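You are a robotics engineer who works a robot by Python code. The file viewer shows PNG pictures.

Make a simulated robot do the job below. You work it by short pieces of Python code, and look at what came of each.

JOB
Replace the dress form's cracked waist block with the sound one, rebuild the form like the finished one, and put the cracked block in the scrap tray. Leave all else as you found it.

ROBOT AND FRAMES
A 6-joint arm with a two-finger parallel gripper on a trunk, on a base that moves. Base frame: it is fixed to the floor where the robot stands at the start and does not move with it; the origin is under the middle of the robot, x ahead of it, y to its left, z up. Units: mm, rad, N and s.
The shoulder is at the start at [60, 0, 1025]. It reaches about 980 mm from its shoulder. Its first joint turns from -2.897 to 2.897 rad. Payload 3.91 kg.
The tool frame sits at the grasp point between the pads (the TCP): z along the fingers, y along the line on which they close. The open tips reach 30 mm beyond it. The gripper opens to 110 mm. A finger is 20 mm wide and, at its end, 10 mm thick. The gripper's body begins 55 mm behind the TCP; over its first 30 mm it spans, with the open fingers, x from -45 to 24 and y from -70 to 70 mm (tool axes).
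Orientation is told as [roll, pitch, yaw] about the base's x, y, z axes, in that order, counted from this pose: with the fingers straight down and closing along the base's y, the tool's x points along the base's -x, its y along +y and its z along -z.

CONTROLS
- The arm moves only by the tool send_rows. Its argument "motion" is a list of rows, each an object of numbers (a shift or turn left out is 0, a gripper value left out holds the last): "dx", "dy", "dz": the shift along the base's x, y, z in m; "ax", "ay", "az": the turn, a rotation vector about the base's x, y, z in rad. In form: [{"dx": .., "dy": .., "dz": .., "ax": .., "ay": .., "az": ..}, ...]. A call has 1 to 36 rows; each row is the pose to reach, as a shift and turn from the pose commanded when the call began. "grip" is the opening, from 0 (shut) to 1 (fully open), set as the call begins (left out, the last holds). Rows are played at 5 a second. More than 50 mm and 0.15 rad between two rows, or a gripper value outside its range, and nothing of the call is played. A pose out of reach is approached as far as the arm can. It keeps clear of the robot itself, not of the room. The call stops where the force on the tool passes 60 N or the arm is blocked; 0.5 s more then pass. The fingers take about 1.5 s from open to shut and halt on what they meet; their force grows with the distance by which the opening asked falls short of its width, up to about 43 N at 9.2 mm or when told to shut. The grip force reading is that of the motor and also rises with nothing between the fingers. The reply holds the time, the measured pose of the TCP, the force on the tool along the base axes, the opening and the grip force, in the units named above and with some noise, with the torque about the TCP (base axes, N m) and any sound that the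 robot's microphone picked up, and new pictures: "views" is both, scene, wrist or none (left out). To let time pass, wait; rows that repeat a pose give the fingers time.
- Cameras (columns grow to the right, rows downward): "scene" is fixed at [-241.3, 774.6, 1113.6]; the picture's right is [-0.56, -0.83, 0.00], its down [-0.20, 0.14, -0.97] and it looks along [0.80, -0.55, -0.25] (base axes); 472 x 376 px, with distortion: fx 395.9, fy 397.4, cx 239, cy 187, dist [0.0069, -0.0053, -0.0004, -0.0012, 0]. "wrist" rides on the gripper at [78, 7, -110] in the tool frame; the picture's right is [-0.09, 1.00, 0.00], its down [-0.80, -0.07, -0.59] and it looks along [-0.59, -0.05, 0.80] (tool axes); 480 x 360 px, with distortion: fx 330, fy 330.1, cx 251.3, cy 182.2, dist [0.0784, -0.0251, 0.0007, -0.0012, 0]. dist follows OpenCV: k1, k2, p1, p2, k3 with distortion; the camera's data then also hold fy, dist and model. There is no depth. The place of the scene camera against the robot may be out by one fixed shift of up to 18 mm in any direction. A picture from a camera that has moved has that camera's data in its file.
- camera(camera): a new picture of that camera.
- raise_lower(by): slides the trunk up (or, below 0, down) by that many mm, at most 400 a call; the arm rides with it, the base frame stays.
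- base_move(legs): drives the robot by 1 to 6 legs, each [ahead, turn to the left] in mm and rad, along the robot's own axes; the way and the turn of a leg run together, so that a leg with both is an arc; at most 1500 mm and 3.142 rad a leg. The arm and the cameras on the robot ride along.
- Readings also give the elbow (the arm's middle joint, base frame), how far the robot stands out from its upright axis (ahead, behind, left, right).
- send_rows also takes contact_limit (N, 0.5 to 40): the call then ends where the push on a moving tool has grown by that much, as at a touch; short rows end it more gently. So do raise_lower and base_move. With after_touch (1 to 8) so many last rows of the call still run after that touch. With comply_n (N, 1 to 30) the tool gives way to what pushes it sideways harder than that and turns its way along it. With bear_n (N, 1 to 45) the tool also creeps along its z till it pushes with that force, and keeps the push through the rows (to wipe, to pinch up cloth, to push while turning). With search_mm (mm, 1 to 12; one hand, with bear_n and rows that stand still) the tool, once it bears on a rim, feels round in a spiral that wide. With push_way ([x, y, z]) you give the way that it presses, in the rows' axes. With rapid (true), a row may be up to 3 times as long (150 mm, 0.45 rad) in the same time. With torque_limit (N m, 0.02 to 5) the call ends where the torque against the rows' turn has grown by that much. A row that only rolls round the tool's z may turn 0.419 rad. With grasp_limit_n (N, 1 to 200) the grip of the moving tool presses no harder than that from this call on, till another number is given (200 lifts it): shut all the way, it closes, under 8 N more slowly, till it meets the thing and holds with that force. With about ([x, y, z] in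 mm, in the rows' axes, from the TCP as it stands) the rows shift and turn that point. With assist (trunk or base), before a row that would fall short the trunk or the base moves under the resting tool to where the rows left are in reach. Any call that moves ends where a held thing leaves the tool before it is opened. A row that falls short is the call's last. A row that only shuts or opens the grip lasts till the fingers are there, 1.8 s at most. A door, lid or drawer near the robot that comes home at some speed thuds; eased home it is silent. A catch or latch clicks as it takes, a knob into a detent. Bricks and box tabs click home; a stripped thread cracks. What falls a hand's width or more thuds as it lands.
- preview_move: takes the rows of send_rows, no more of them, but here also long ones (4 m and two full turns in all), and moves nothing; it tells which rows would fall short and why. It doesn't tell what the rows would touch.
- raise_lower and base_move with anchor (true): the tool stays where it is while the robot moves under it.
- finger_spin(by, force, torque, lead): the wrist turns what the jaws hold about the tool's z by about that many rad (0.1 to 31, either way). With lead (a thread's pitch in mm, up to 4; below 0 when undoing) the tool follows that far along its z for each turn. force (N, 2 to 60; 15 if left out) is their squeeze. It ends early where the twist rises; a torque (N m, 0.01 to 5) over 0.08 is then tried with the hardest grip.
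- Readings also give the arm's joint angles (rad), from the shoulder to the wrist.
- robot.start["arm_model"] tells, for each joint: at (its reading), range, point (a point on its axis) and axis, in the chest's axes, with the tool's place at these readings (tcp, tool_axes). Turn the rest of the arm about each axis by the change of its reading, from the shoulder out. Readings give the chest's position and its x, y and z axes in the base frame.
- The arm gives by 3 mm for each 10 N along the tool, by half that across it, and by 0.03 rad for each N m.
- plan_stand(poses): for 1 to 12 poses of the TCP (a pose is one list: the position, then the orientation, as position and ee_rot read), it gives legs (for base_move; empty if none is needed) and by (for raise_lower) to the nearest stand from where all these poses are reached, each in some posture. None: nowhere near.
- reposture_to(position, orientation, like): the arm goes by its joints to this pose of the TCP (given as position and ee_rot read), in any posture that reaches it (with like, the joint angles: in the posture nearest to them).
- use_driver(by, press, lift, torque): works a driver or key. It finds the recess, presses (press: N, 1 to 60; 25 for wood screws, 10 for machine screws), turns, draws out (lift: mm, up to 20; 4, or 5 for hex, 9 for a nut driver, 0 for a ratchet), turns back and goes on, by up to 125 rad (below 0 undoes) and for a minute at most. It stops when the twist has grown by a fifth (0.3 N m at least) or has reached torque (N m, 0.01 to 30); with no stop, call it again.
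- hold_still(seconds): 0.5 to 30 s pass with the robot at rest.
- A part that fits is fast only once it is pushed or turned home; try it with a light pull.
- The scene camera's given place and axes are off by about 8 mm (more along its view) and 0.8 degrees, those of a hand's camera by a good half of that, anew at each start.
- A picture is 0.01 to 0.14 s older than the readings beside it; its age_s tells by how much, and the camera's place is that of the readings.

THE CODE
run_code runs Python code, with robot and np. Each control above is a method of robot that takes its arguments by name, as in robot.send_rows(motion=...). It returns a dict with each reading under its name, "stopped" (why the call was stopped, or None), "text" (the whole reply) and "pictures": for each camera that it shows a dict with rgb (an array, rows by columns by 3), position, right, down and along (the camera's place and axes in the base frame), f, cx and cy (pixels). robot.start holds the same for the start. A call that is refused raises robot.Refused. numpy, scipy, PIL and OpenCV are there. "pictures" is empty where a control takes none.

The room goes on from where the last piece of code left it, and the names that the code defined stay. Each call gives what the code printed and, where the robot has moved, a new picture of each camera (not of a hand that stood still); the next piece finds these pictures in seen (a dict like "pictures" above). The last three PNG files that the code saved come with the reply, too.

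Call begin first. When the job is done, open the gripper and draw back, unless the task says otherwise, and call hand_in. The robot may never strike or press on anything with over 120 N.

Request:
begin()

```text
The code runs in /workdir/runs/start0.
time_s: 0.0
position: [479.6, -143.8, 1159.8]
ee_rot: [-0.001, -0.001, 0.001]
force: [-0.5, -0.3, -0.2]
wrist_torque: [0.0, 0.04, 0.01]
opening: 109.9
grip_force: 0.1
joint angles: [0.333, 0.096, 0.0, 1.723, 0.0, 1.323, -0.333]
elbow: [132.5, -26.4, 1419.1]
trunk travel left (down, up): [-450.0, 160.0]
robot x, y, heading: [0.6, -0.9, 0.003]
stands out: [529.0, 260.0, 263.0, 263.0]
chest position: [-0.9, -0.4, 1023.6]
chest axes: [[1.0, 0.0, -0.0001], [0.0, 1.0, 0.0], [0.0001, 0.0, 1.0]]
at 0 s; pictures: scene, wrist
```

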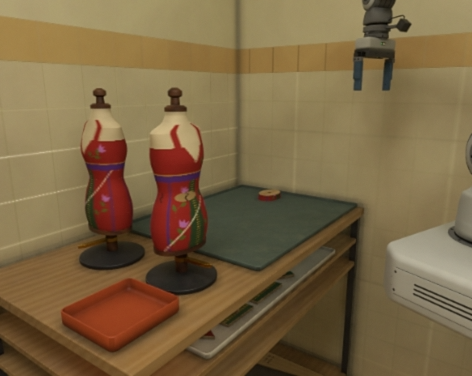

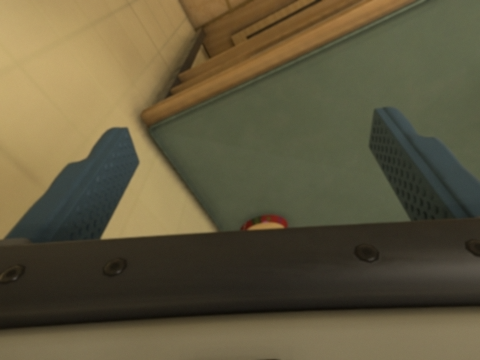

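```python
import os, cv2
from PIL import Image
print(os.getcwd())
s=robot.start
for k,v in s.items():
    if k not in('pictures',): print(k, v)
for k,p in s['pictures'].items():
    print(k,{a:b for a,b in p.items() if a!='rgb'})
im=s['pictures']['scene']['rgb']
Image.fromarray(im).resize((472*3,376*3),Image.LANCZOS).save('s0.png')
Image.fromarray(im[70:310,60:300]).resize((1200,1200),Image.BICUBIC).save('s1.png')
```

```text
/workdir/runs/start0
stopped None
text time_s: 0.0
position: [479.6, -143.8, 1159.8]
ee_rot: [-0.001, -0.001, 0.001]
force: [-0.5, -0.3, -0.2]
wrist_torque: [0.0, 0.04, 0.01]
opening: 109.9
grip_force: 0.1
joint angles: [0.333, 0.096, 0.0, 1.723, 0.0, 1.323, -0.333]
elbow: [132.5, -26.4, 1419.1]
trunk travel left (down, up): [-450.0, 160.0]
robot x, y, heading: [0.6, -0.9, 0.003]
stands out: [529.0, 260.0, 263.0, 263.0]
chest position: [-0.9, -0.4, 1023.6]
chest axes: [[1.0, 0.0, -0.0001], [0.0, 1.0, 0.0], [0.0001, 0.0, 1.0]]
time_s 0.0
position [479.6, -143.8, 1159.8]
ee_rot [-0.001, -0.001, 0.001]
force [-0.5, -0.3, -0.2]
wrist_torque [0.0, 0.04, 0.01]
opening 109.9
grip_force 0.1
joint angles [0.333, 0.096, 0.0, 1.723, 0.0, 1.323, -0.333]
elbow [132.5, -26.4, 1419.1]
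trunk travel left (down, up) [-450.0, 160.0]
robot x, y, heading [0.6, -0.9, 0.003]
stands out [529.0, 260.0, 263.0, 263.0]
chest position [-0.9, -0.4, 1023.6]
chest axes [[1.0, 0.0, -0.0001], [0.0, 1.0, 0.0], [0.0001, 0.0, 1.0]]
arm_model {'at': [0.33353, 0.09582, 0.0, 1.72334, 0.0, 1.32244, -0.33353], 'range': [[-2.86234, 2.86234], [-1.46608, 2.05949], [0.0, 0.0], [0.03491, 2.56563], [-2.86234, 2.86234], [-2.00713, 2.00713], [-3.00197, 3.00197]], 'point': [[59.9, 0.0, -159.8], [59.9, 0.0, 0.2], [70.8, -3.8, 119.6], [131.6, -24.9, 394.7], [248.8, -65.5, 402.2], [479.3, -145.3, 340.4], [479.3, -145.3, 270.4]], 'axis': [[0.0001, 0.0, -1.0], [0.3274, 0.9449, 0.0], [0.0, 0.0, 0.0], [0.3274, 0.9449, 0.0], [0.9159, -0.3173, -0.2458], [0.3274, 0.9449, 0.0], [0.0, 0.0, -1.0]], 'slides': [False, False, False, False, False, False, False], 'tcp': [479.3, -145.3, 135.4], 'tool_axes': [[-1.0, 0.0, 0.0], [0.0, 1.0, 0.0], [0.0, 0.0, -1.0]]}
scene {'position': array([-241.3,  774.6, 1113.6]), 'right': array([-0.5641, -0.8257,  0.    ]), 'down': array([-0.2034,  0.1389, -0.9692]), 'along': array([ 0.8003, -0.5467, -0.2463]), 'f': 395.9, 'cx': 239.0, 'cy': 187.0, 'fy': 397.4, 'dist': array([ 0.0069, -0.0053, -0.0004, -0.0012,  0.    ]), 'model': 'radial', 'age_s': 0.033}
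wrist {'position': array([ 403. , -138.8, 1269.6]), 'right': array([ 0.0875,  0.9961, -0.001 ]), 'down': array([ 0.801 , -0.0698,  0.5947]), 'along': array([ 0.5923, -0.0528, -0.804 ]), 'f': 330.0, 'cx': 251.3, 'cy': 182.2, 'fy': 330.1, 'dist': array([ 0.0784, -0.0251,  0.0007, -0.0012,  0.    ]), 'model': 'radial', 'age_s': 0.022}
at 0 s; pictures: s0.png, s1.png
```

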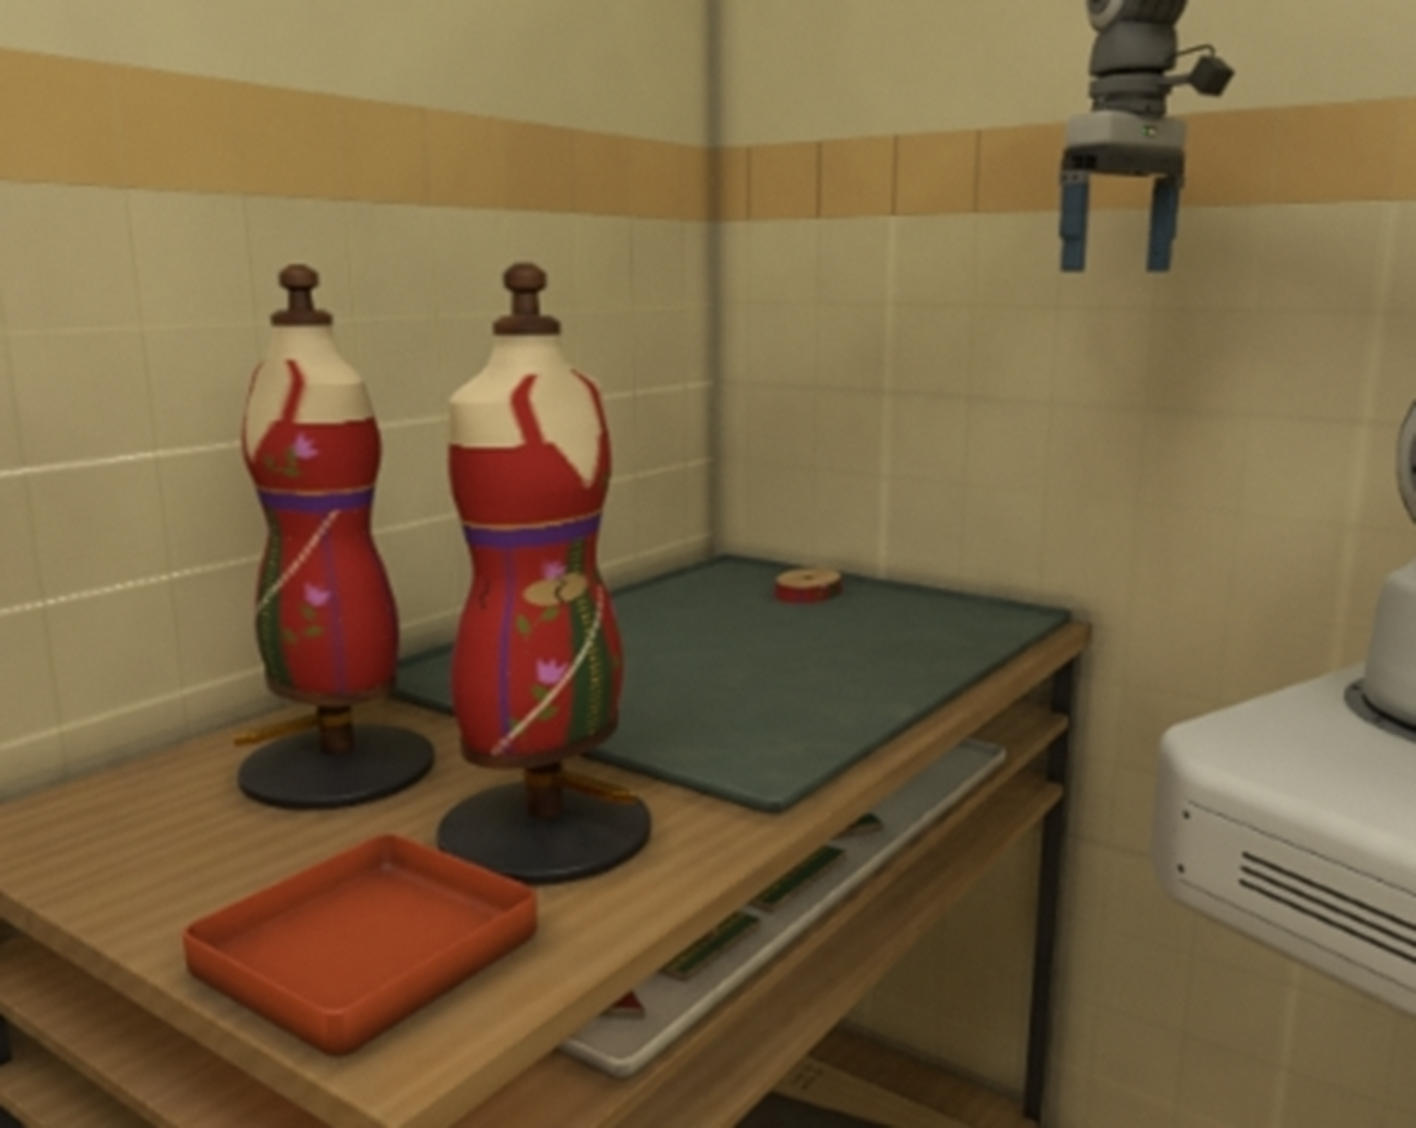

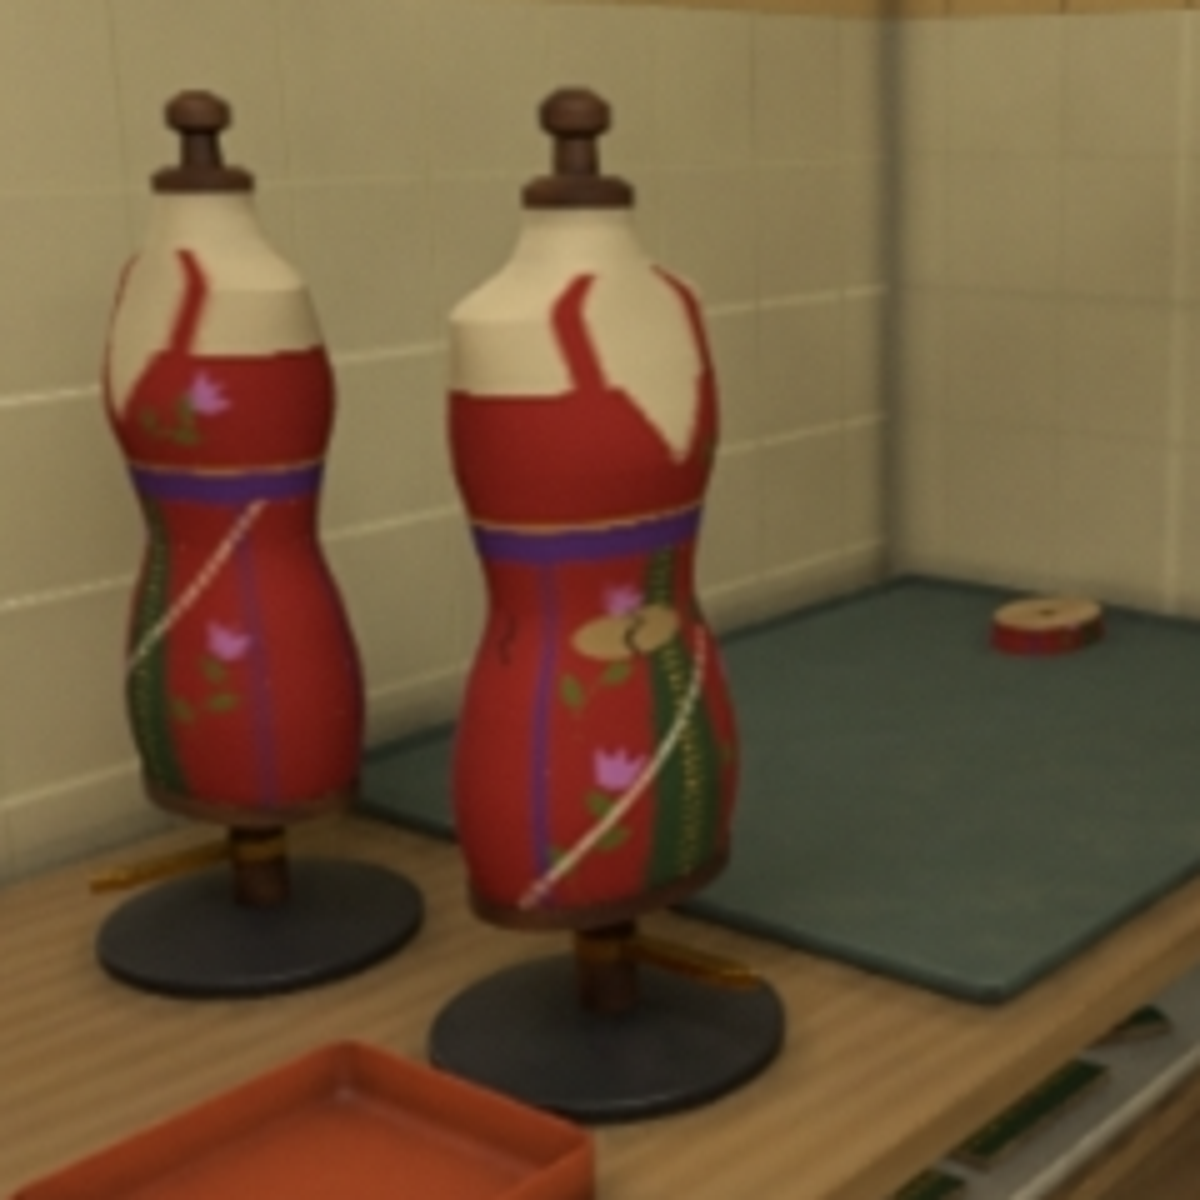

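```python
from scipy.spatial.transform import Rotation as Rot
def Kof(p): return np.array([[p['f'],0,p['cx']],[0,p.get('fy',p['f']),p['cy']],[0,0,1.]])
def ray(p,u,v):
    n=cv2.undistortPoints(np.array([[[u,v]]],float),Kof(p),np.array(p['dist'],float))[0,0]
    d=n[0]*np.array(p['right'])+n[1]*np.array(p['down'])+np.array(p['along'])
    return np.array(p['position'],float),d/np.linalg.norm(d)
def onz(p,u,v,z):
    o,d=ray(p,u,v); return o+d*(z-o[2])/d[2]
def proj(p,X):
    X=np.atleast_2d(np.array(X,float))-np.array(p['position'])
    R=np.array([p['right'],p['down'],p['along']])
    C=X@R.T
    uv,_=cv2.projectPoints(C,np.zeros(3),np.zeros(3),Kof(p),np.array(p['dist'],float))
    return uv[:,0]
def tri(obs):
    A=np.zeros((3,3));b=np.zeros(3);rs=[]
    for p,u,v in obs:
        o,d=ray(p,u,v);M=np.eye(3)-np.outer(d,d);A+=M;b+=M@o;rs.append((o,M))
    X=np.linalg.solve(A,b)
    return X,[round(float(np.linalg.norm(M@(X-o))),1) for o,M in rs]
S0=s['pictures']['scene'];W0=s['pictures']['wrist']
np.set_printoptions(precision=1,suppress=True)
print(tri([(S0,363,208),(W0,142,116)]))
print(tri([(S0,357,204),(W0,149,126)]))
print(tri([(S0,269.5,194),(W0,265,228)]))
for z in (720,740,760):
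    print(z)
    for n,(u,v) in dict(base1=(181.5,274),base2=(112,253),tray=(121,318),matc=(258,269),matfar=(242,186),matR=(357,204),tabnear=(133,376),blk=(269.5,198)).items():
        print(n,onz(S0,u,v,z))
```

```text
(array([ 652.5, -375.2,  684.2]), [8.8, 8.8])
(array([ 668.6, -362.1,  697.5]), [7.6, 7.6])
(array([ 933.7, -161.2,  712.7]), [12.3, 12.3])
720
base1 [478.  434.1 720. ]
base2 [674.5 523.9 720. ]
tray [386.  596.7 720. ]
matc [403.6 282.7 720. ]
matfar [1044.3 -118.5  720. ]
matR [ 611.2 -301.7  720. ]
tabnear [234.6 629.5 720. ]
blk [841.2 -99.4 720. ]
740
base1 [441.4 451.4 740. ]
base2 [628.  536.6 740. ]
tray [354.2 605.8 740. ]
matc [370.8 307.7 740. ]
matfar [979.  -73.1 740. ]
matR [ 567.9 -247.   740. ]
tabnear [210.4 636.9 740. ]
blk [786.2 -55.  740. ]
760
base1 [404.9 468.7 760. ]
base2 [581.4 549.4 760. ]
tray [322.3 614.8 760. ]
matc [338.  332.7 760. ]
matfar [913.7 -27.7 760. ]
matR [ 524.6 -192.3  760. ]
tabnear [186.3 644.3 760. ]
blk [731.2 -10.6 760. ]
at 0 s; pictures: none, as the robot has not moved
```

```python
R0=np.diag([-1.,1,-1])
def Rof(rpy): return Rot.from_euler('xyz',rpy).as_matrix()@R0
def rpyof(R): return Rot.from_matrix(R@R0.T).as_euler('xyz')
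def at_xy(p,u,v,xy):
    o,d=ray(p,u,v); t=np.dot(np.array(xy)-o[:2],d[:2])/np.dot(d[:2],d[:2]); return o+t*d
for z in (690,700):
    for n,(u,v) in dict(base1=(181.5,274),base2=(112,253),tray=(121,318),matc=(258,269),matfar=(242,186),matR=(357,204),tabnear=(133,376),blk=(269.5,198)).items():
        print(z,n,onz(S0,u,v,z))
b1=onz(S0,181.5,274,703);b2=onz(S0,112,253,703)
for v in (88,97,105,111,133,150,175,190,200,245,250): print(v,at_xy(S0,177,v,b1[:2]))
print(at_xy(S0,99.5,88,b2[:2]))
print(at_xy(S0,150,150,b1[:2]),at_xy(S0,203,150,b1[:2]))
```

```text
690 base1 [532.8 408.2 690. ]
690 base2 [744.3 504.8 690. ]
690 tray [433.8 583.2 690. ]
690 matc [452.7 245.3 690. ]
690 matfar [1142.3 -186.5  690. ]
690 matR [ 676.2 -383.7  690. ]
690 tabnear [270.9 618.5 690. ]
690 blk [ 923.7 -166.   690. ]
700 base1 [514.5 416.8 700. ]
700 base2 [721.  511.2 700. ]
700 tray [417.9 587.7 700. ]
700 matc [436.3 257.8 700. ]
700 matfar [1109.7 -163.8  700. ]
700 matR [ 654.5 -356.4  700. ]
700 tabnear [258.8 622.2 700. ]
700 blk [ 896.2 -143.8  700. ]
88 [ 506.6  414.5 1109.5]
97 [ 506.9  415.1 1091.9]
105 [ 507.2  415.6 1076.2]
111 [ 507.4  416.1 1064.2]
133 [ 508.2  417.6 1019.8]
150 [508.8 418.8 984.6]
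175 [509.6 420.7 931.4]
190 [510.2 421.8 898.7]
200 [510.5 422.6 876.6]
245 [512.1 426.1 773.5]
250 [512.3 426.5 761.7]
[ 713.1  509.8 1108.7]
[529.  469.8 986.4] [482.5 371.7 983.8]
at 0 s; pictures: none, as the robot has not moved
```

```python
last=dict(robot.start)
cmdP=np.array(last['position'],float); cmdR=Rof(last['ee_rot'])
def upd(r):
    global last
    last=r
    return r
def cur():
    return np.array(last['position'],float),Rof(last['ee_rot'])
def rows_to(P0,Ra,P1,Rb,step=30,astep=0.1,minn=1):
    d=np.array(P1,float)-P0; rv=Rot.from_matrix(Rb@Ra.T).as_rotvec()
    n=int(max(minn,np.ceil(np.linalg.norm(d)/step),np.ceil(np.linalg.norm(rv)/astep)))
    return [dict(dx=d[0]*k/n/1e3,dy=d[1]*k/n/1e3,dz=d[2]*k/n/1e3,ax=rv[0]*k/n,ay=rv[1]*k/n,az=rv[2]*k/n) for k in range(1,n+1)]
def brief(r):
    print('pos',r['position'],'rot',r['ee_rot'],'F',r['force'],'T',r['wrist_torque'],'open',r['opening'],'gf',r['grip_force'],'stop',r['stopped'])
    for l in r['text'].split('\n'):
        if not any(l.startswith(k) for k in ('time_s','position','ee_rot','force','wrist_torque','opening','grip_force','joint angles','elbow','trunk travel','robot x','stands out','chest')): print('   >',l)
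def goto(P,R=None,step=30,astep=0.1,views='none',quiet=False,**kw):
    P0,Ra=cur()
    if R is None: R=Ra
    rows=rows_to(P0,Ra,P,R,step,astep)
    if len(rows)>36:
        f=35/len(rows)
        Pm=P0+(np.array(P)-P0)*f; Rm=Rot.from_rotvec(Rot.from_matrix(R@Ra.T).as_rotvec()*f).as_matrix()@Ra
        r=goto(Pm,Rm,step,astep,quiet=True,**kw)
        if r['stopped']: brief(r); return r
        return goto(P,R,step,astep,views,quiet,**kw)
    r=upd(robot.send_rows(motion=rows,views=views,**kw))
    if not quiet: brief(r)
    return r
def prev(P,R):
    P0,Ra=cur()
    r=robot.preview_move(motion=rows_to(P0,Ra,P,R,100,0.3)); print(r['text']); return r
def snap(cam='wrist'):
    return robot.camera(camera=cam)['pictures'][cam]
def save(p,name,sc=3,box=None,rot=False):
    im=p['rgb']
    if box: im=im[box[1]:box[3],box[0]:box[2]]
    if rot: im=im[::-1,::-1]
    Image.fromarray(np.ascontiguousarray(im)).resize((int(im.shape[1]*sc),int(im.shape[0]*sc)),Image.BICUBIC).save(name)
prev([480,100,1250],Rof([0,0,0]))
r=goto([480,-50,1250],Rof([0,0,0]))
r=goto([560,60,1200],Rof([0,0,0]))
print(r['text'])
```

```text
every row is in reach
pos [481.3, -51.6, 1251.2] rot [-0.002, -0.001, 0.001] F [0.9, -0.3, -0.1] T [0.01, 0.01, 0.03] open 109.9 gf 0.0 stop None
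   > joints allow a turn about the tool's z of: [3.142, -2.793]
pos [558.2, 59.6, 1200.2] rot [-0.002, 0.001, 0.001] F [0.0, -0.6, 0.4] T [0.02, 0.01, -0.02] open 109.9 gf 0.1 stop None
   > joints allow a turn about the tool's z of: [2.793, -3.142]
time_s: 3.0
position: [558.2, 59.6, 1200.2]
ee_rot: [-0.002, 0.001, 0.001]
force: [0.0, -0.6, 0.4]
wrist_torque: [0.02, 0.01, -0.02]
opening: 109.9
grip_force: 0.1
joint angles: [-0.12, 0.236, 0.0, 1.436, -0.002, 1.471, 0.12]
elbow: [188.1, 15.8, 1405.5]
joints allow a turn about the tool's z of: [2.793, -3.142]
trunk travel left (down, up): [-450.0, 160.0]
robot x, y, heading: [0.6, -0.9, 0.003]
stands out: [603.0, 260.0, 263.0, 263.0]
chest position: [-1.0, -0.6, 1023.7]
chest axes: [[1.0, 0.0, 0.0], [0.0, 1.0, 0.0002], [0.0, -0.0002, 1.0]]
at 3 s; pictures: scene, wrist
```

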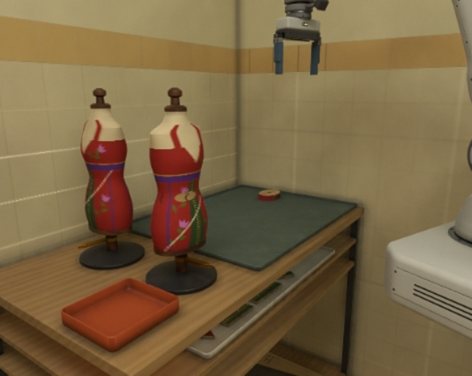

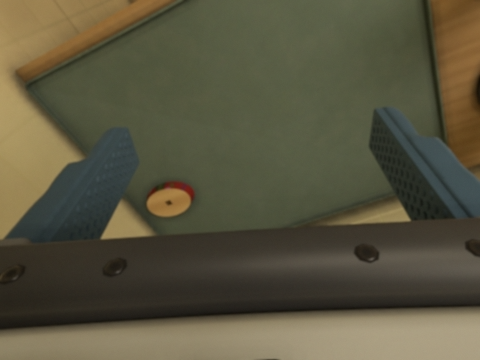

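```python
W1=seen['wrist']
print(tri([(S0,269.5,192.5),(W1,168.5,202.5)]))
print(tri([(W0,142,116),(W1,17,72)]),tri([(W0,149,126),(W1,26,87)]))
print('ptr1',onz(S0,187,259,745),onz(S0,211,265.5,745),'ptr2',onz(S0,106,240,745),onz(S0,78,247,745))
AM=robot.start['arm_model']
JI=[0,1,3,4,5,6]
def fk(q,chestP=None,chestR=None,pts=False):
    T=np.eye(4);ps=[]
    for i in JI:
        a=np.array(AM['axis'][i]);a=a/np.linalg.norm(a);p=np.array(AM['point'][i])
        ps.append((T@np.r_[p,1])[:3])
        Ri=Rot.from_rotvec(a*(q[i]-AM['at'][i])).as_matrix()
        Ti=np.eye(4);Ti[:3,:3]=Ri;Ti[:3,3]=p-Ri@p
        T=T@Ti
    P=(T@np.r_[AM['tcp'],1])[:3];R=T[:3,:3]@np.array(AM['tool_axes']).T
    if chestP is None: chestP=np.array(last['chest position']);chestR=np.array(last['chest axes']).T
    if pts: return [chestP+chestR@x for x in ps+[P]]
    return chestP+chestR@P,chestR@R
print(fk(last['joint angles']),cur())
def toolR(yaw,down,camup):
    # fingers point along heading yaw, 'down' below the horizontal
    z=np.array([np.cos(yaw)*np.cos(down),np.sin(yaw)*np.cos(down),-np.sin(down)])
    up=np.array([np.cos(yaw)*np.sin(down),np.sin(yaw)*np.sin(down),np.cos(down)])
    x=up if camup else -up
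    return np.array([x,np.cross(z,x),z]).T
D=np.radians
print(toolR(0,D(90),False))
prev([400,220,1130],toolR(D(60),D(45),False))
```

```text
(array([ 958. , -181.4,  704.9]), [9.4, 9.4])
(array([ 641.1, -353.9,  724.5]), [1.3, 1.3]) (array([ 663.8, -348.4,  726.3]), [2.1, 2.1])
ptr1 [490.5 413.5 745. ] [432.4 386.4 745. ] ptr2 [703.6 527.8 745. ] [696.6 595.4 745. ]
(array([ 557.3,   59.1, 1199.2]), array([[-1., -0., -0.],
       [-0.,  1., -0.],
       [ 0., -0., -1.]])) (array([ 558.2,   59.6, 1200.2]), array([[-1., -0., -0.],
       [-0.,  1., -0.],
       [ 0., -0., -1.]]))
[[-1. -0.  0.]
 [-0.  1.  0.]
 [-0.  0. -1.]]
every row is in reach
at 3 s; pictures: scene, wrist
```

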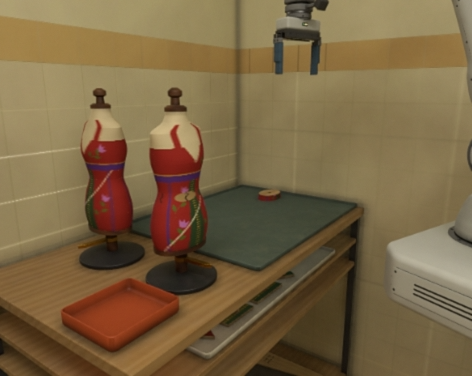

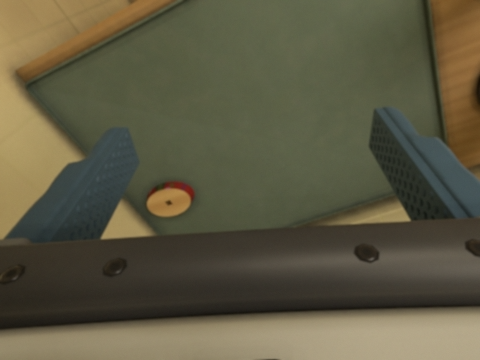

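```python
r=goto([370,200,1130],toolR(D(60),D(45),False))
V=[snap()]
save(V[-1],'w.png',2.5,rot=True)
```

```text
pos [371.3, 199.6, 1129.8] rot [0.005, -0.787, 1.041] F [0.0, 0.2, -0.4] T [-0.01, 0.0, 0.0] open 109.9 gf 0.0 stop None
   > joints allow a turn about the tool's z of: [4.363, -1.571]
at 6 s; pictures: scene, wrist, w.png
```

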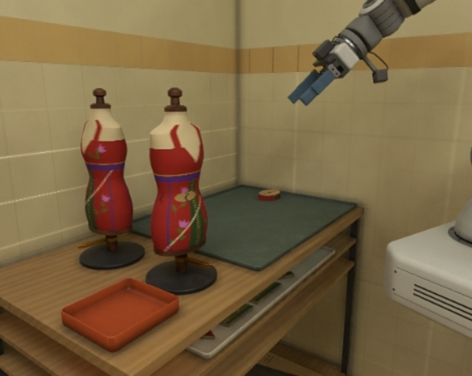

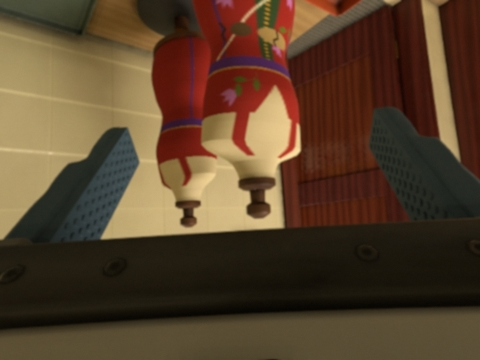

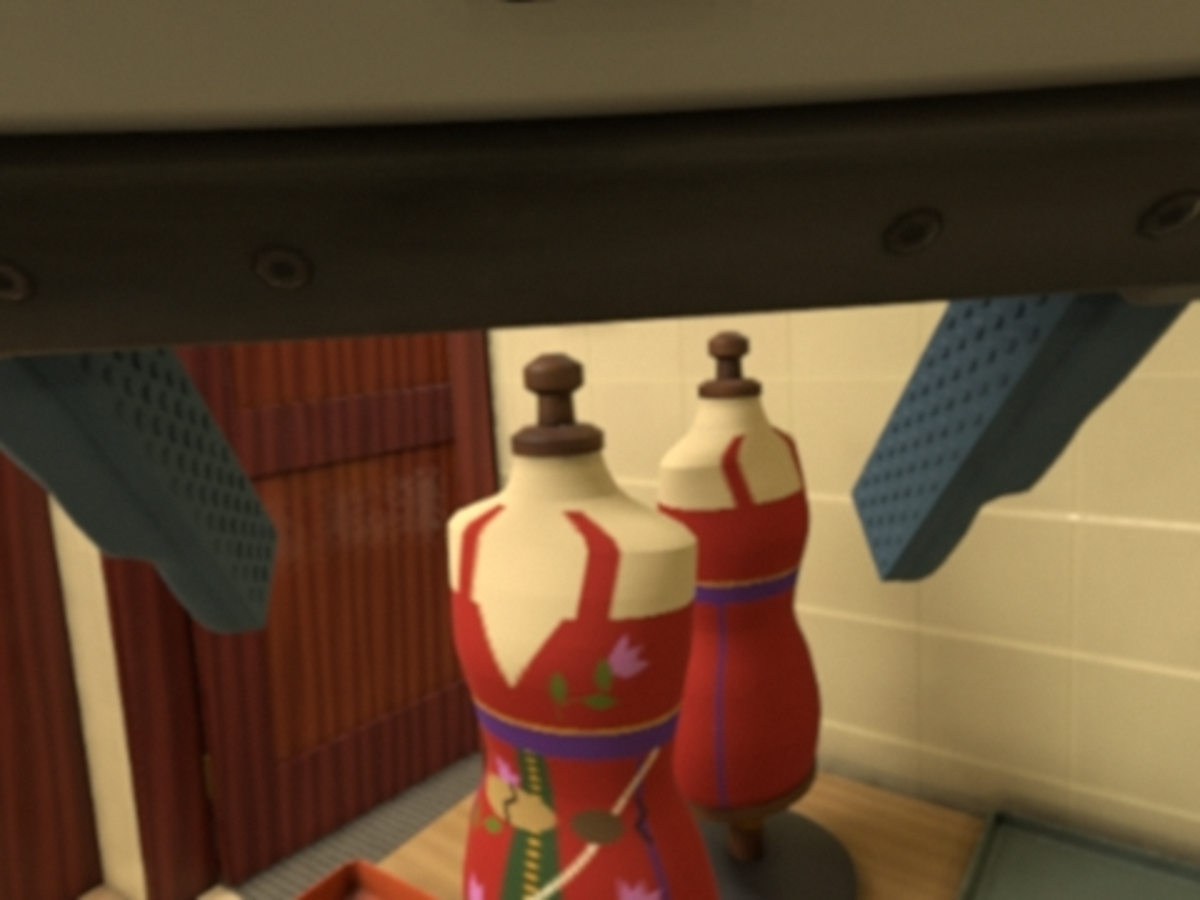

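```python
p=V[0]
def rp(x,y,sc=2.5): return (479-((x+0.5)/sc-0.5),359-((y+0.5)/sc-0.5))
print('knob1',tri([(S0,174.7,92.3),(p,*rp(553,373))]))
print('knob2',tri([(S0,99.3,92.3),(p,*rp(729,345))]))
print('V1',tri([(S0,196,162),(p,*rp(513,686))]))
r=goto([370,220,1020],toolR(D(60),D(45),False))
V.append(snap())
save(V[-1],'w.png',2.5,rot=True)
```

```text
knob1 (array([ 508.6,  419.8, 1113.6]), [12.5, 12.5])
knob2 (array([ 713.3,  511.6, 1112.1]), [13.0, 13.0])
V1 (array([463.8, 404.5, 975.8]), [12.0, 12.0])
pos [371.5, 219.5, 1021.0] rot [0.009, -0.778, 1.047] F [0.4, 0.1, -0.5] T [0.01, 0.01, -0.02] open 109.9 gf 0.1 stop None
   > joints allow a turn about the tool's z of: [0.0, 0.0]
at 7 s; pictures: scene, wrist, w.png
```

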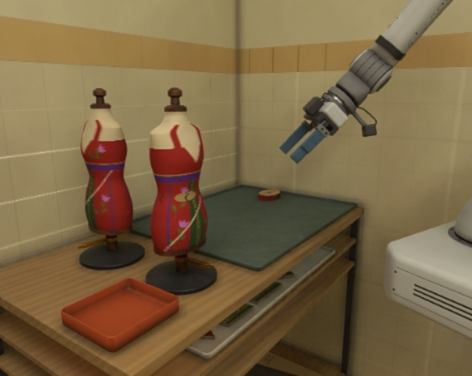

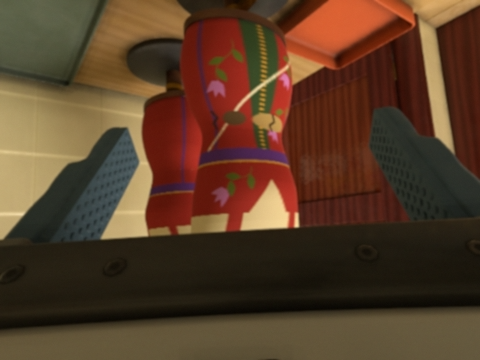

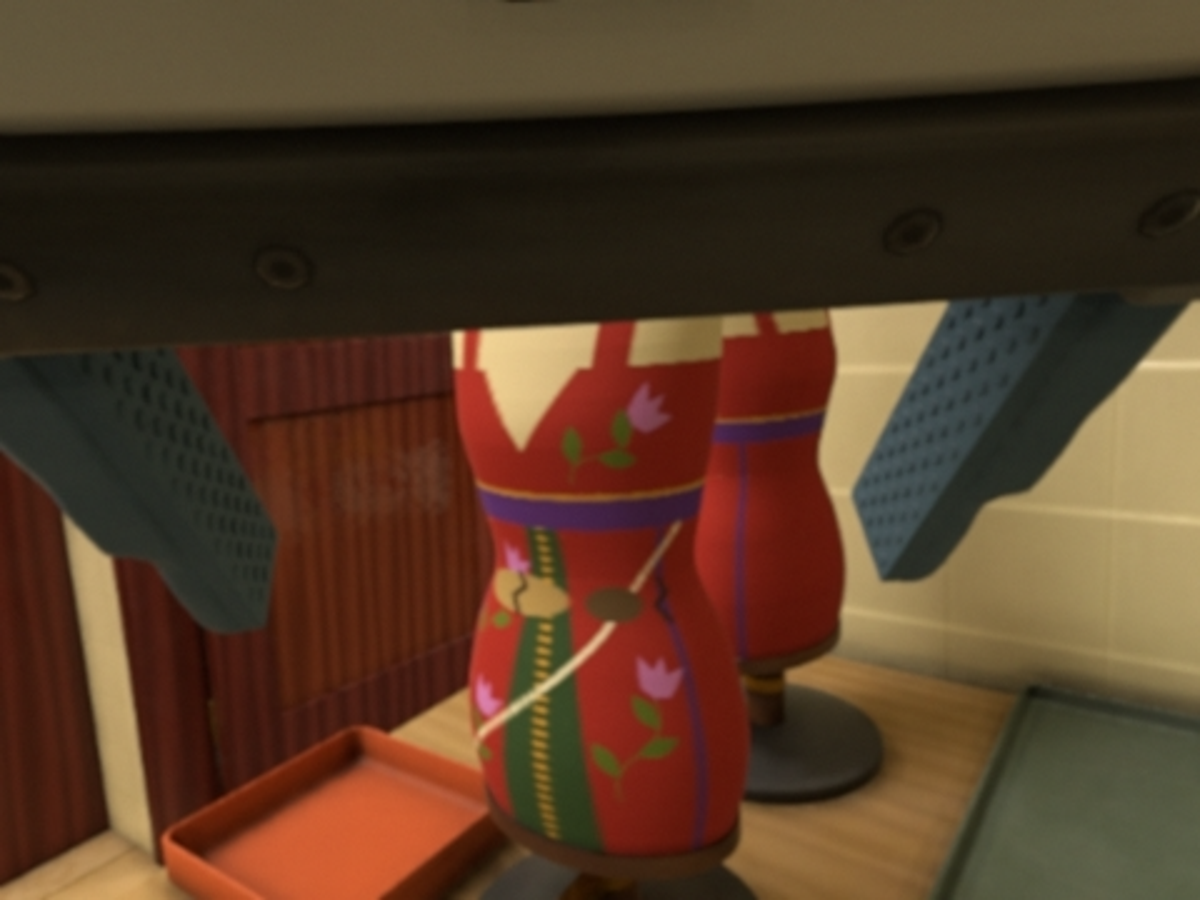

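```python
print('V1 wrist only',tri([(V[0],*rp(513,686)),(V[1],*rp(522,450))]))
C1=np.array([505,417.])
def polar(C,az,d,z): return np.array([C[0]-d*np.cos(az),C[1]-d*np.sin(az),z])
r=goto(polar(C1,D(35),170,1040),toolR(D(35),D(45),False))
print(r['joint angles'])
V.append(snap())
save(V[-1],'w.png',4,box=(110,0,390,240),rot=True)
```

```text
V1 wrist only (array([466.5, 404.9, 988.1]), [0.2, 0.2])
pos [365.7, 283.2, 1029.4] rot [0.0, -0.78, 0.782] F [0.5, 0.7, 0.7] T [0.02, -0.03, 0.01] open 109.9 gf 0.1 stop None
   > out of reach, approached as far as the arm can: row 4 (row 4: the arm can't take that pose from this posture; short by 18.0 mm and 0.087 rad)
   > joints allow a turn about the tool's z of: [5.76, -0.524]
[-0.731, -0.103, 0.0, 2.513, 2.506, 0.059, -2.543]
at 9 s; pictures: scene, wrist, w.png
```

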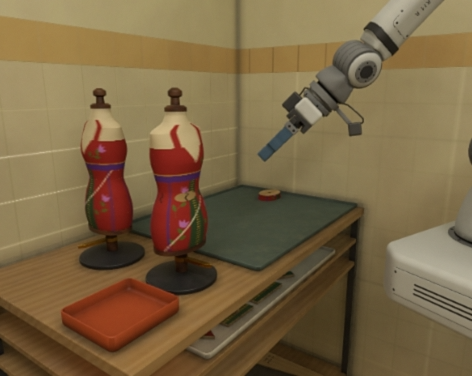

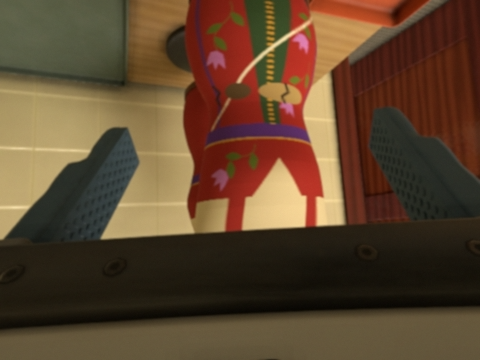

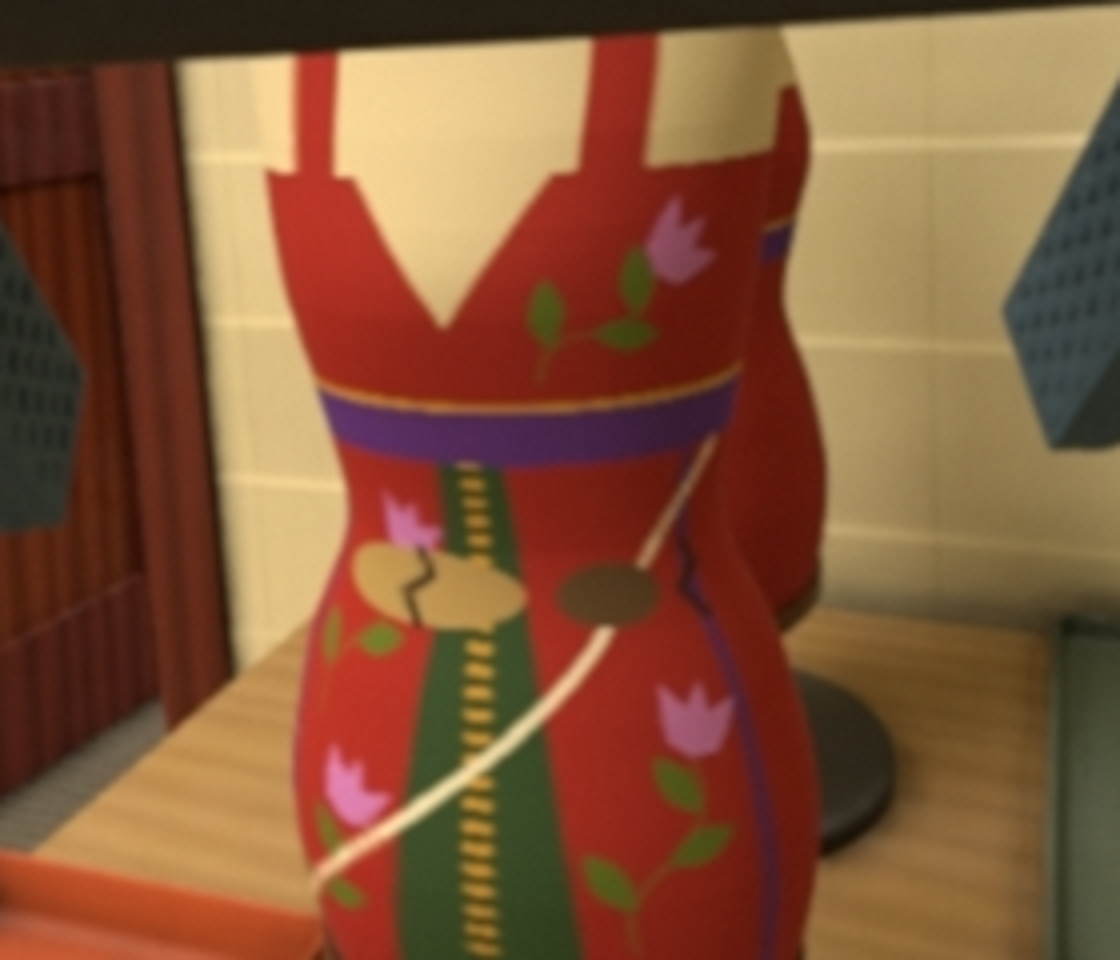

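```python
from scipy.optimize import least_squares
LO=np.array([AM['range'][i][0] for i in JI]);HI=np.array([AM['range'][i][1] for i in JI])
def q7(x): return np.array([x[0],x[1],0,x[2],x[3],x[4],x[5]])
def ik(P,R,q0,chestP=None,chestR=None):
    x0=np.clip(np.array(q0)[JI],LO+1e-3,HI-1e-3)
    def f(x):
        p,r=fk(q7(x),chestP,chestR)
        return np.r_[(p-P)/200,Rot.from_matrix(r@R.T).as_rotvec()]
    s_=least_squares(f,x0,bounds=(LO,HI),xtol=1e-6,ftol=1e-8,max_nfev=60)
    return q7(s_.x),np.linalg.norm(s_.fun)
def ikall(P,R,chestP=None,chestR=None):
    out=[]
    cp=np.array(last['chest position']) if chestP is None else chestP
    a=-np.arctan2(P[1]-cp[1],P[0]-cp[0]-60)
    for j5 in (-2.2,-0.8,0.8,2.2):
        for j6 in (-1,1):
            for j7 in (-2,0,2):
                q,e=ik(P,R,[a,0.5,0,1.7,j5,j6,j7],chestP,chestR)
                if e<2e-3 and not any(np.abs(q-o).max()<0.05 for o in out): out.append(q)
    return out
np.set_printoptions(precision=2,suppress=True)
prev([370,283,1230],toolR(D(45),D(60),False))
r=goto([365,283,1200],toolR(D(45),D(60),False));print(r['joint angles'])
```

```text
would fall short: row 1, 2, 3 (row 1: the arm can't take that pose from this posture; short by 63.0 mm and 0.07 rad; another posture of the arm reaches the last pose; with assist the robot looks for a place from which the rows are in reach)
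pos [364.3, 283.3, 1033.8] rot [-0.003, -0.783, 0.784] F [-0.2, -0.1, -0.8] T [-0.01, -0.01, 0.0] open 109.9 gf 0.1 stop None
   > out of reach, approached as far as the arm can: row 1 (row 1: the arm can't take that pose from this posture; short by 25.0 mm and 0.035 rad)
   > joints allow a turn about the tool's z of: [5.585, -1.047]
[-0.733, -0.11, 0.0, 2.51, 2.454, 0.051, -2.491]
at 9 s; pictures: scene, wrist
```

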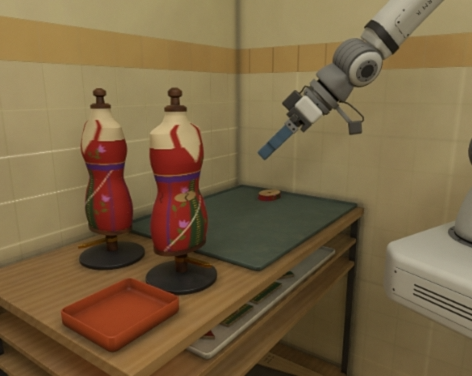

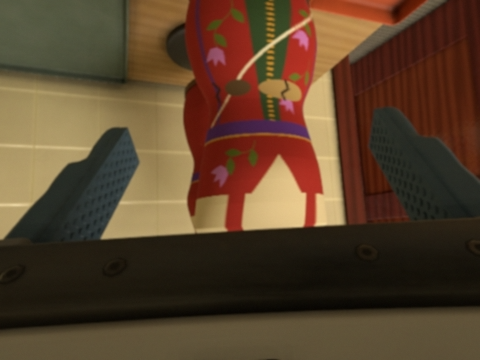

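```python
def jpath(q0,q1,n=12,show=True):
    out=[]
    for t in np.linspace(0,1,n+1):
        q=np.array(q0)*(1-t)+np.array(q1)*t
        P,R=fk(q);out.append((P,R))
        if show: print(np.round(P),np.round(R[:,2],2),np.round(R[:,0],2))
    return out
Pt=np.array([400,200,1220.]);Rt=toolR(D(60),D(90),False)
qs=ikall(Pt,Rt);print(qs)
q1=min(qs,key=lambda q:abs(q[4]))
_=jpath(last['joint angles'],q1)
```

```text
[array([-0.53, -0.04,  0.  ,  1.71,  0.  ,  1.47, -0.52])]
[ 364.  283. 1033.] [ 0.5   0.49 -0.71] [-0.5 -0.5 -0.7]
[ 380.  315. 1071.] [ 0.5   0.61 -0.61] [-0.41 -0.45 -0.79]
[ 386.  342. 1106.] [ 0.46  0.72 -0.53] [-0.34 -0.41 -0.85]
[ 384.  364. 1136.] [ 0.38  0.8  -0.47] [-0.28 -0.39 -0.88]
[ 377.  379. 1159.] [ 0.27  0.85 -0.45] [-0.24 -0.39 -0.89]
[ 367.  386. 1175.] [ 0.16  0.87 -0.47] [-0.22 -0.44 -0.87]
[ 358.  383. 1184.] [ 0.06  0.84 -0.53] [-0.21 -0.51 -0.83]
[ 352.  372. 1187.] [-0.03  0.78 -0.62] [-0.2  -0.61 -0.76]
[ 352.  351. 1188.] [-0.08  0.69 -0.72] [-0.21 -0.72 -0.66]
[ 357.  323. 1188.] [-0.1   0.55 -0.83] [-0.24 -0.82 -0.52]
[ 368.  287. 1192.] [-0.09  0.39 -0.92] [-0.29 -0.89 -0.35]
[ 383.  245. 1202.] [-0.05  0.2  -0.98] [-0.38 -0.91 -0.17]
[ 400.  200. 1220.] [ 0.  0. -1.] [-0.5  -0.87 -0.  ]
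at 9 s; pictures: none, as the robot has not moved
```

```python
def jrows(q0,q1,step=35,astep=0.11):
    P0,Ra=fk(q0); Pc,Rc=cur()
    for n in range(1,200):
        ps=[fk(np.array(q0)*(1-t)+np.array(q1)*t) for t in np.linspace(0,1,n+1)]
        if max(np.linalg.norm(a[0]-b[0]) for a,b in zip(ps,ps[1:]))<=step and max(Rot.from_matrix(a[1]@b[1].T).magnitude() for a,b in zip(ps,ps[1:]))<=astep and np.abs(np.array(q1)-np.array(q0)).max()/n<0.2: break
    rows=[]
    for P,R in ps[1:]:
        d=(P-P0)/1e3;rv=Rot.from_matrix(R@Ra.T).as_rotvec()
        rows.append(dict(dx=d[0],dy=d[1],dz=d[2],ax=rv[0],ay=rv[1],az=rv[2]))
    return rows
def gojoint(q1,step=35,astep=0.11,quiet=False,**kw):
    q0=np.array(last['joint angles']);q1=np.array(q1)
    rows=jrows(q0,q1,step,astep)
    big=max(np.linalg.norm([r_['ax'],r_['ay'],r_['az']]) for r_ in rows)>2.6
    if len(rows)>36 or big:
        r=gojoint((q0+q1)/2,step,astep,True,**kw)
        if r['stopped']: brief(r); return r
        return gojoint(q1,step,astep,quiet,**kw)
    r=upd(robot.send_rows(motion=rows,**kw))
    if not quiet: brief(r);print(r['joint angles'])
    return r
q=np.array(last['joint angles']);q[0]=-0.45;q[5]=0.35
r=gojoint(q)
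r=gojoint(q1)
```

```text
pos [439.2, 232.1, 1074.9] rot [0.212, -1.014, 0.464] F [0.6, 0.6, 0.6] T [0.02, 0.0, 0.01] open 109.9 gf 0.0 stop None
   > joints allow a turn about the tool's z of: [5.411, -0.524]
[-0.443, -0.106, 0.0, 2.505, 2.421, 0.353, -2.463]
pos [399.7, 199.4, 1220.8] rot [-0.002, 0.0, 1.047] F [0.2, -0.3, -0.3] T [0.01, 0.0, 0.03] open 109.9 gf 0.0 stop None
   > joints allow a turn about the tool's z of: [3.491, -2.443]
[-0.534, -0.042, 0.0, 1.712, -0.003, 1.468, -0.513]
at 16 s; pictures: scene, wrist
```

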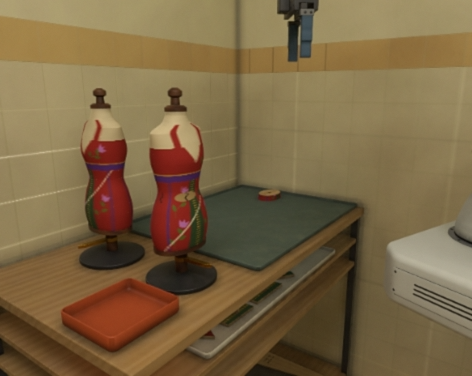

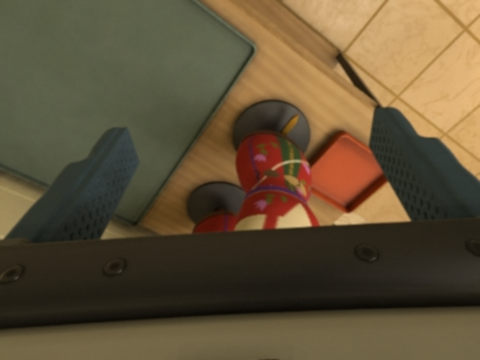

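```python
V.append(snap())  #3
r=goto([490,400,1200],toolR(D(25),D(90),False))
V.append(snap());save(V[-1],'w1.png',4,box=(110,0,390,240),rot=True) #4
r=goto([500,415,1200],toolR(D(25),D(112),False))
V.append(snap());save(V[-1],'w2.png',4,box=(110,0,390,240),rot=True) #5
r=goto([500,400,1200],toolR(D(115),D(100),False))
V.append(snap());save(V[-1],'w3.png',4,box=(110,0,390,240),rot=True) #6
print(r['joint angles'])
```

```text
pos [488.8, 401.5, 1201.6] rot [-0.005, 0.001, 0.434] F [0.1, 0.0, -1.3] T [0.0, -0.04, 0.01] open 109.9 gf 0.0 stop None
   > joints allow a turn about the tool's z of: [2.618, -3.316]
pos [497.6, 411.7, 1198.5] rot [0.003, 0.282, 0.433] F [-0.5, -0.3, -0.4] T [-0.01, 0.02, -0.01] open 109.9 gf 0.0 stop None
   > out of reach, approached as far as the arm can: row 4 (row 4: joint 5 at its end (1 is at the shoulder); short by 5.0 mm and 0.105 rad)
   > joints allow a turn about the tool's z of: [2.618, -3.316]
pos [499.4, 398.8, 1199.7] rot [-0.006, 0.177, 2.007] F [0.1, -0.5, -0.3] T [0.0, -0.01, -0.02] open 109.9 gf 0.0 stop None
   > joints allow a turn about the tool's z of: [4.189, -1.745]
[-0.794, 0.532, 0.0, 1.002, -0.168, 1.663, -1.225]
at 23 s; pictures: scene, wrist, w1.png, w2.png, w3.png
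```

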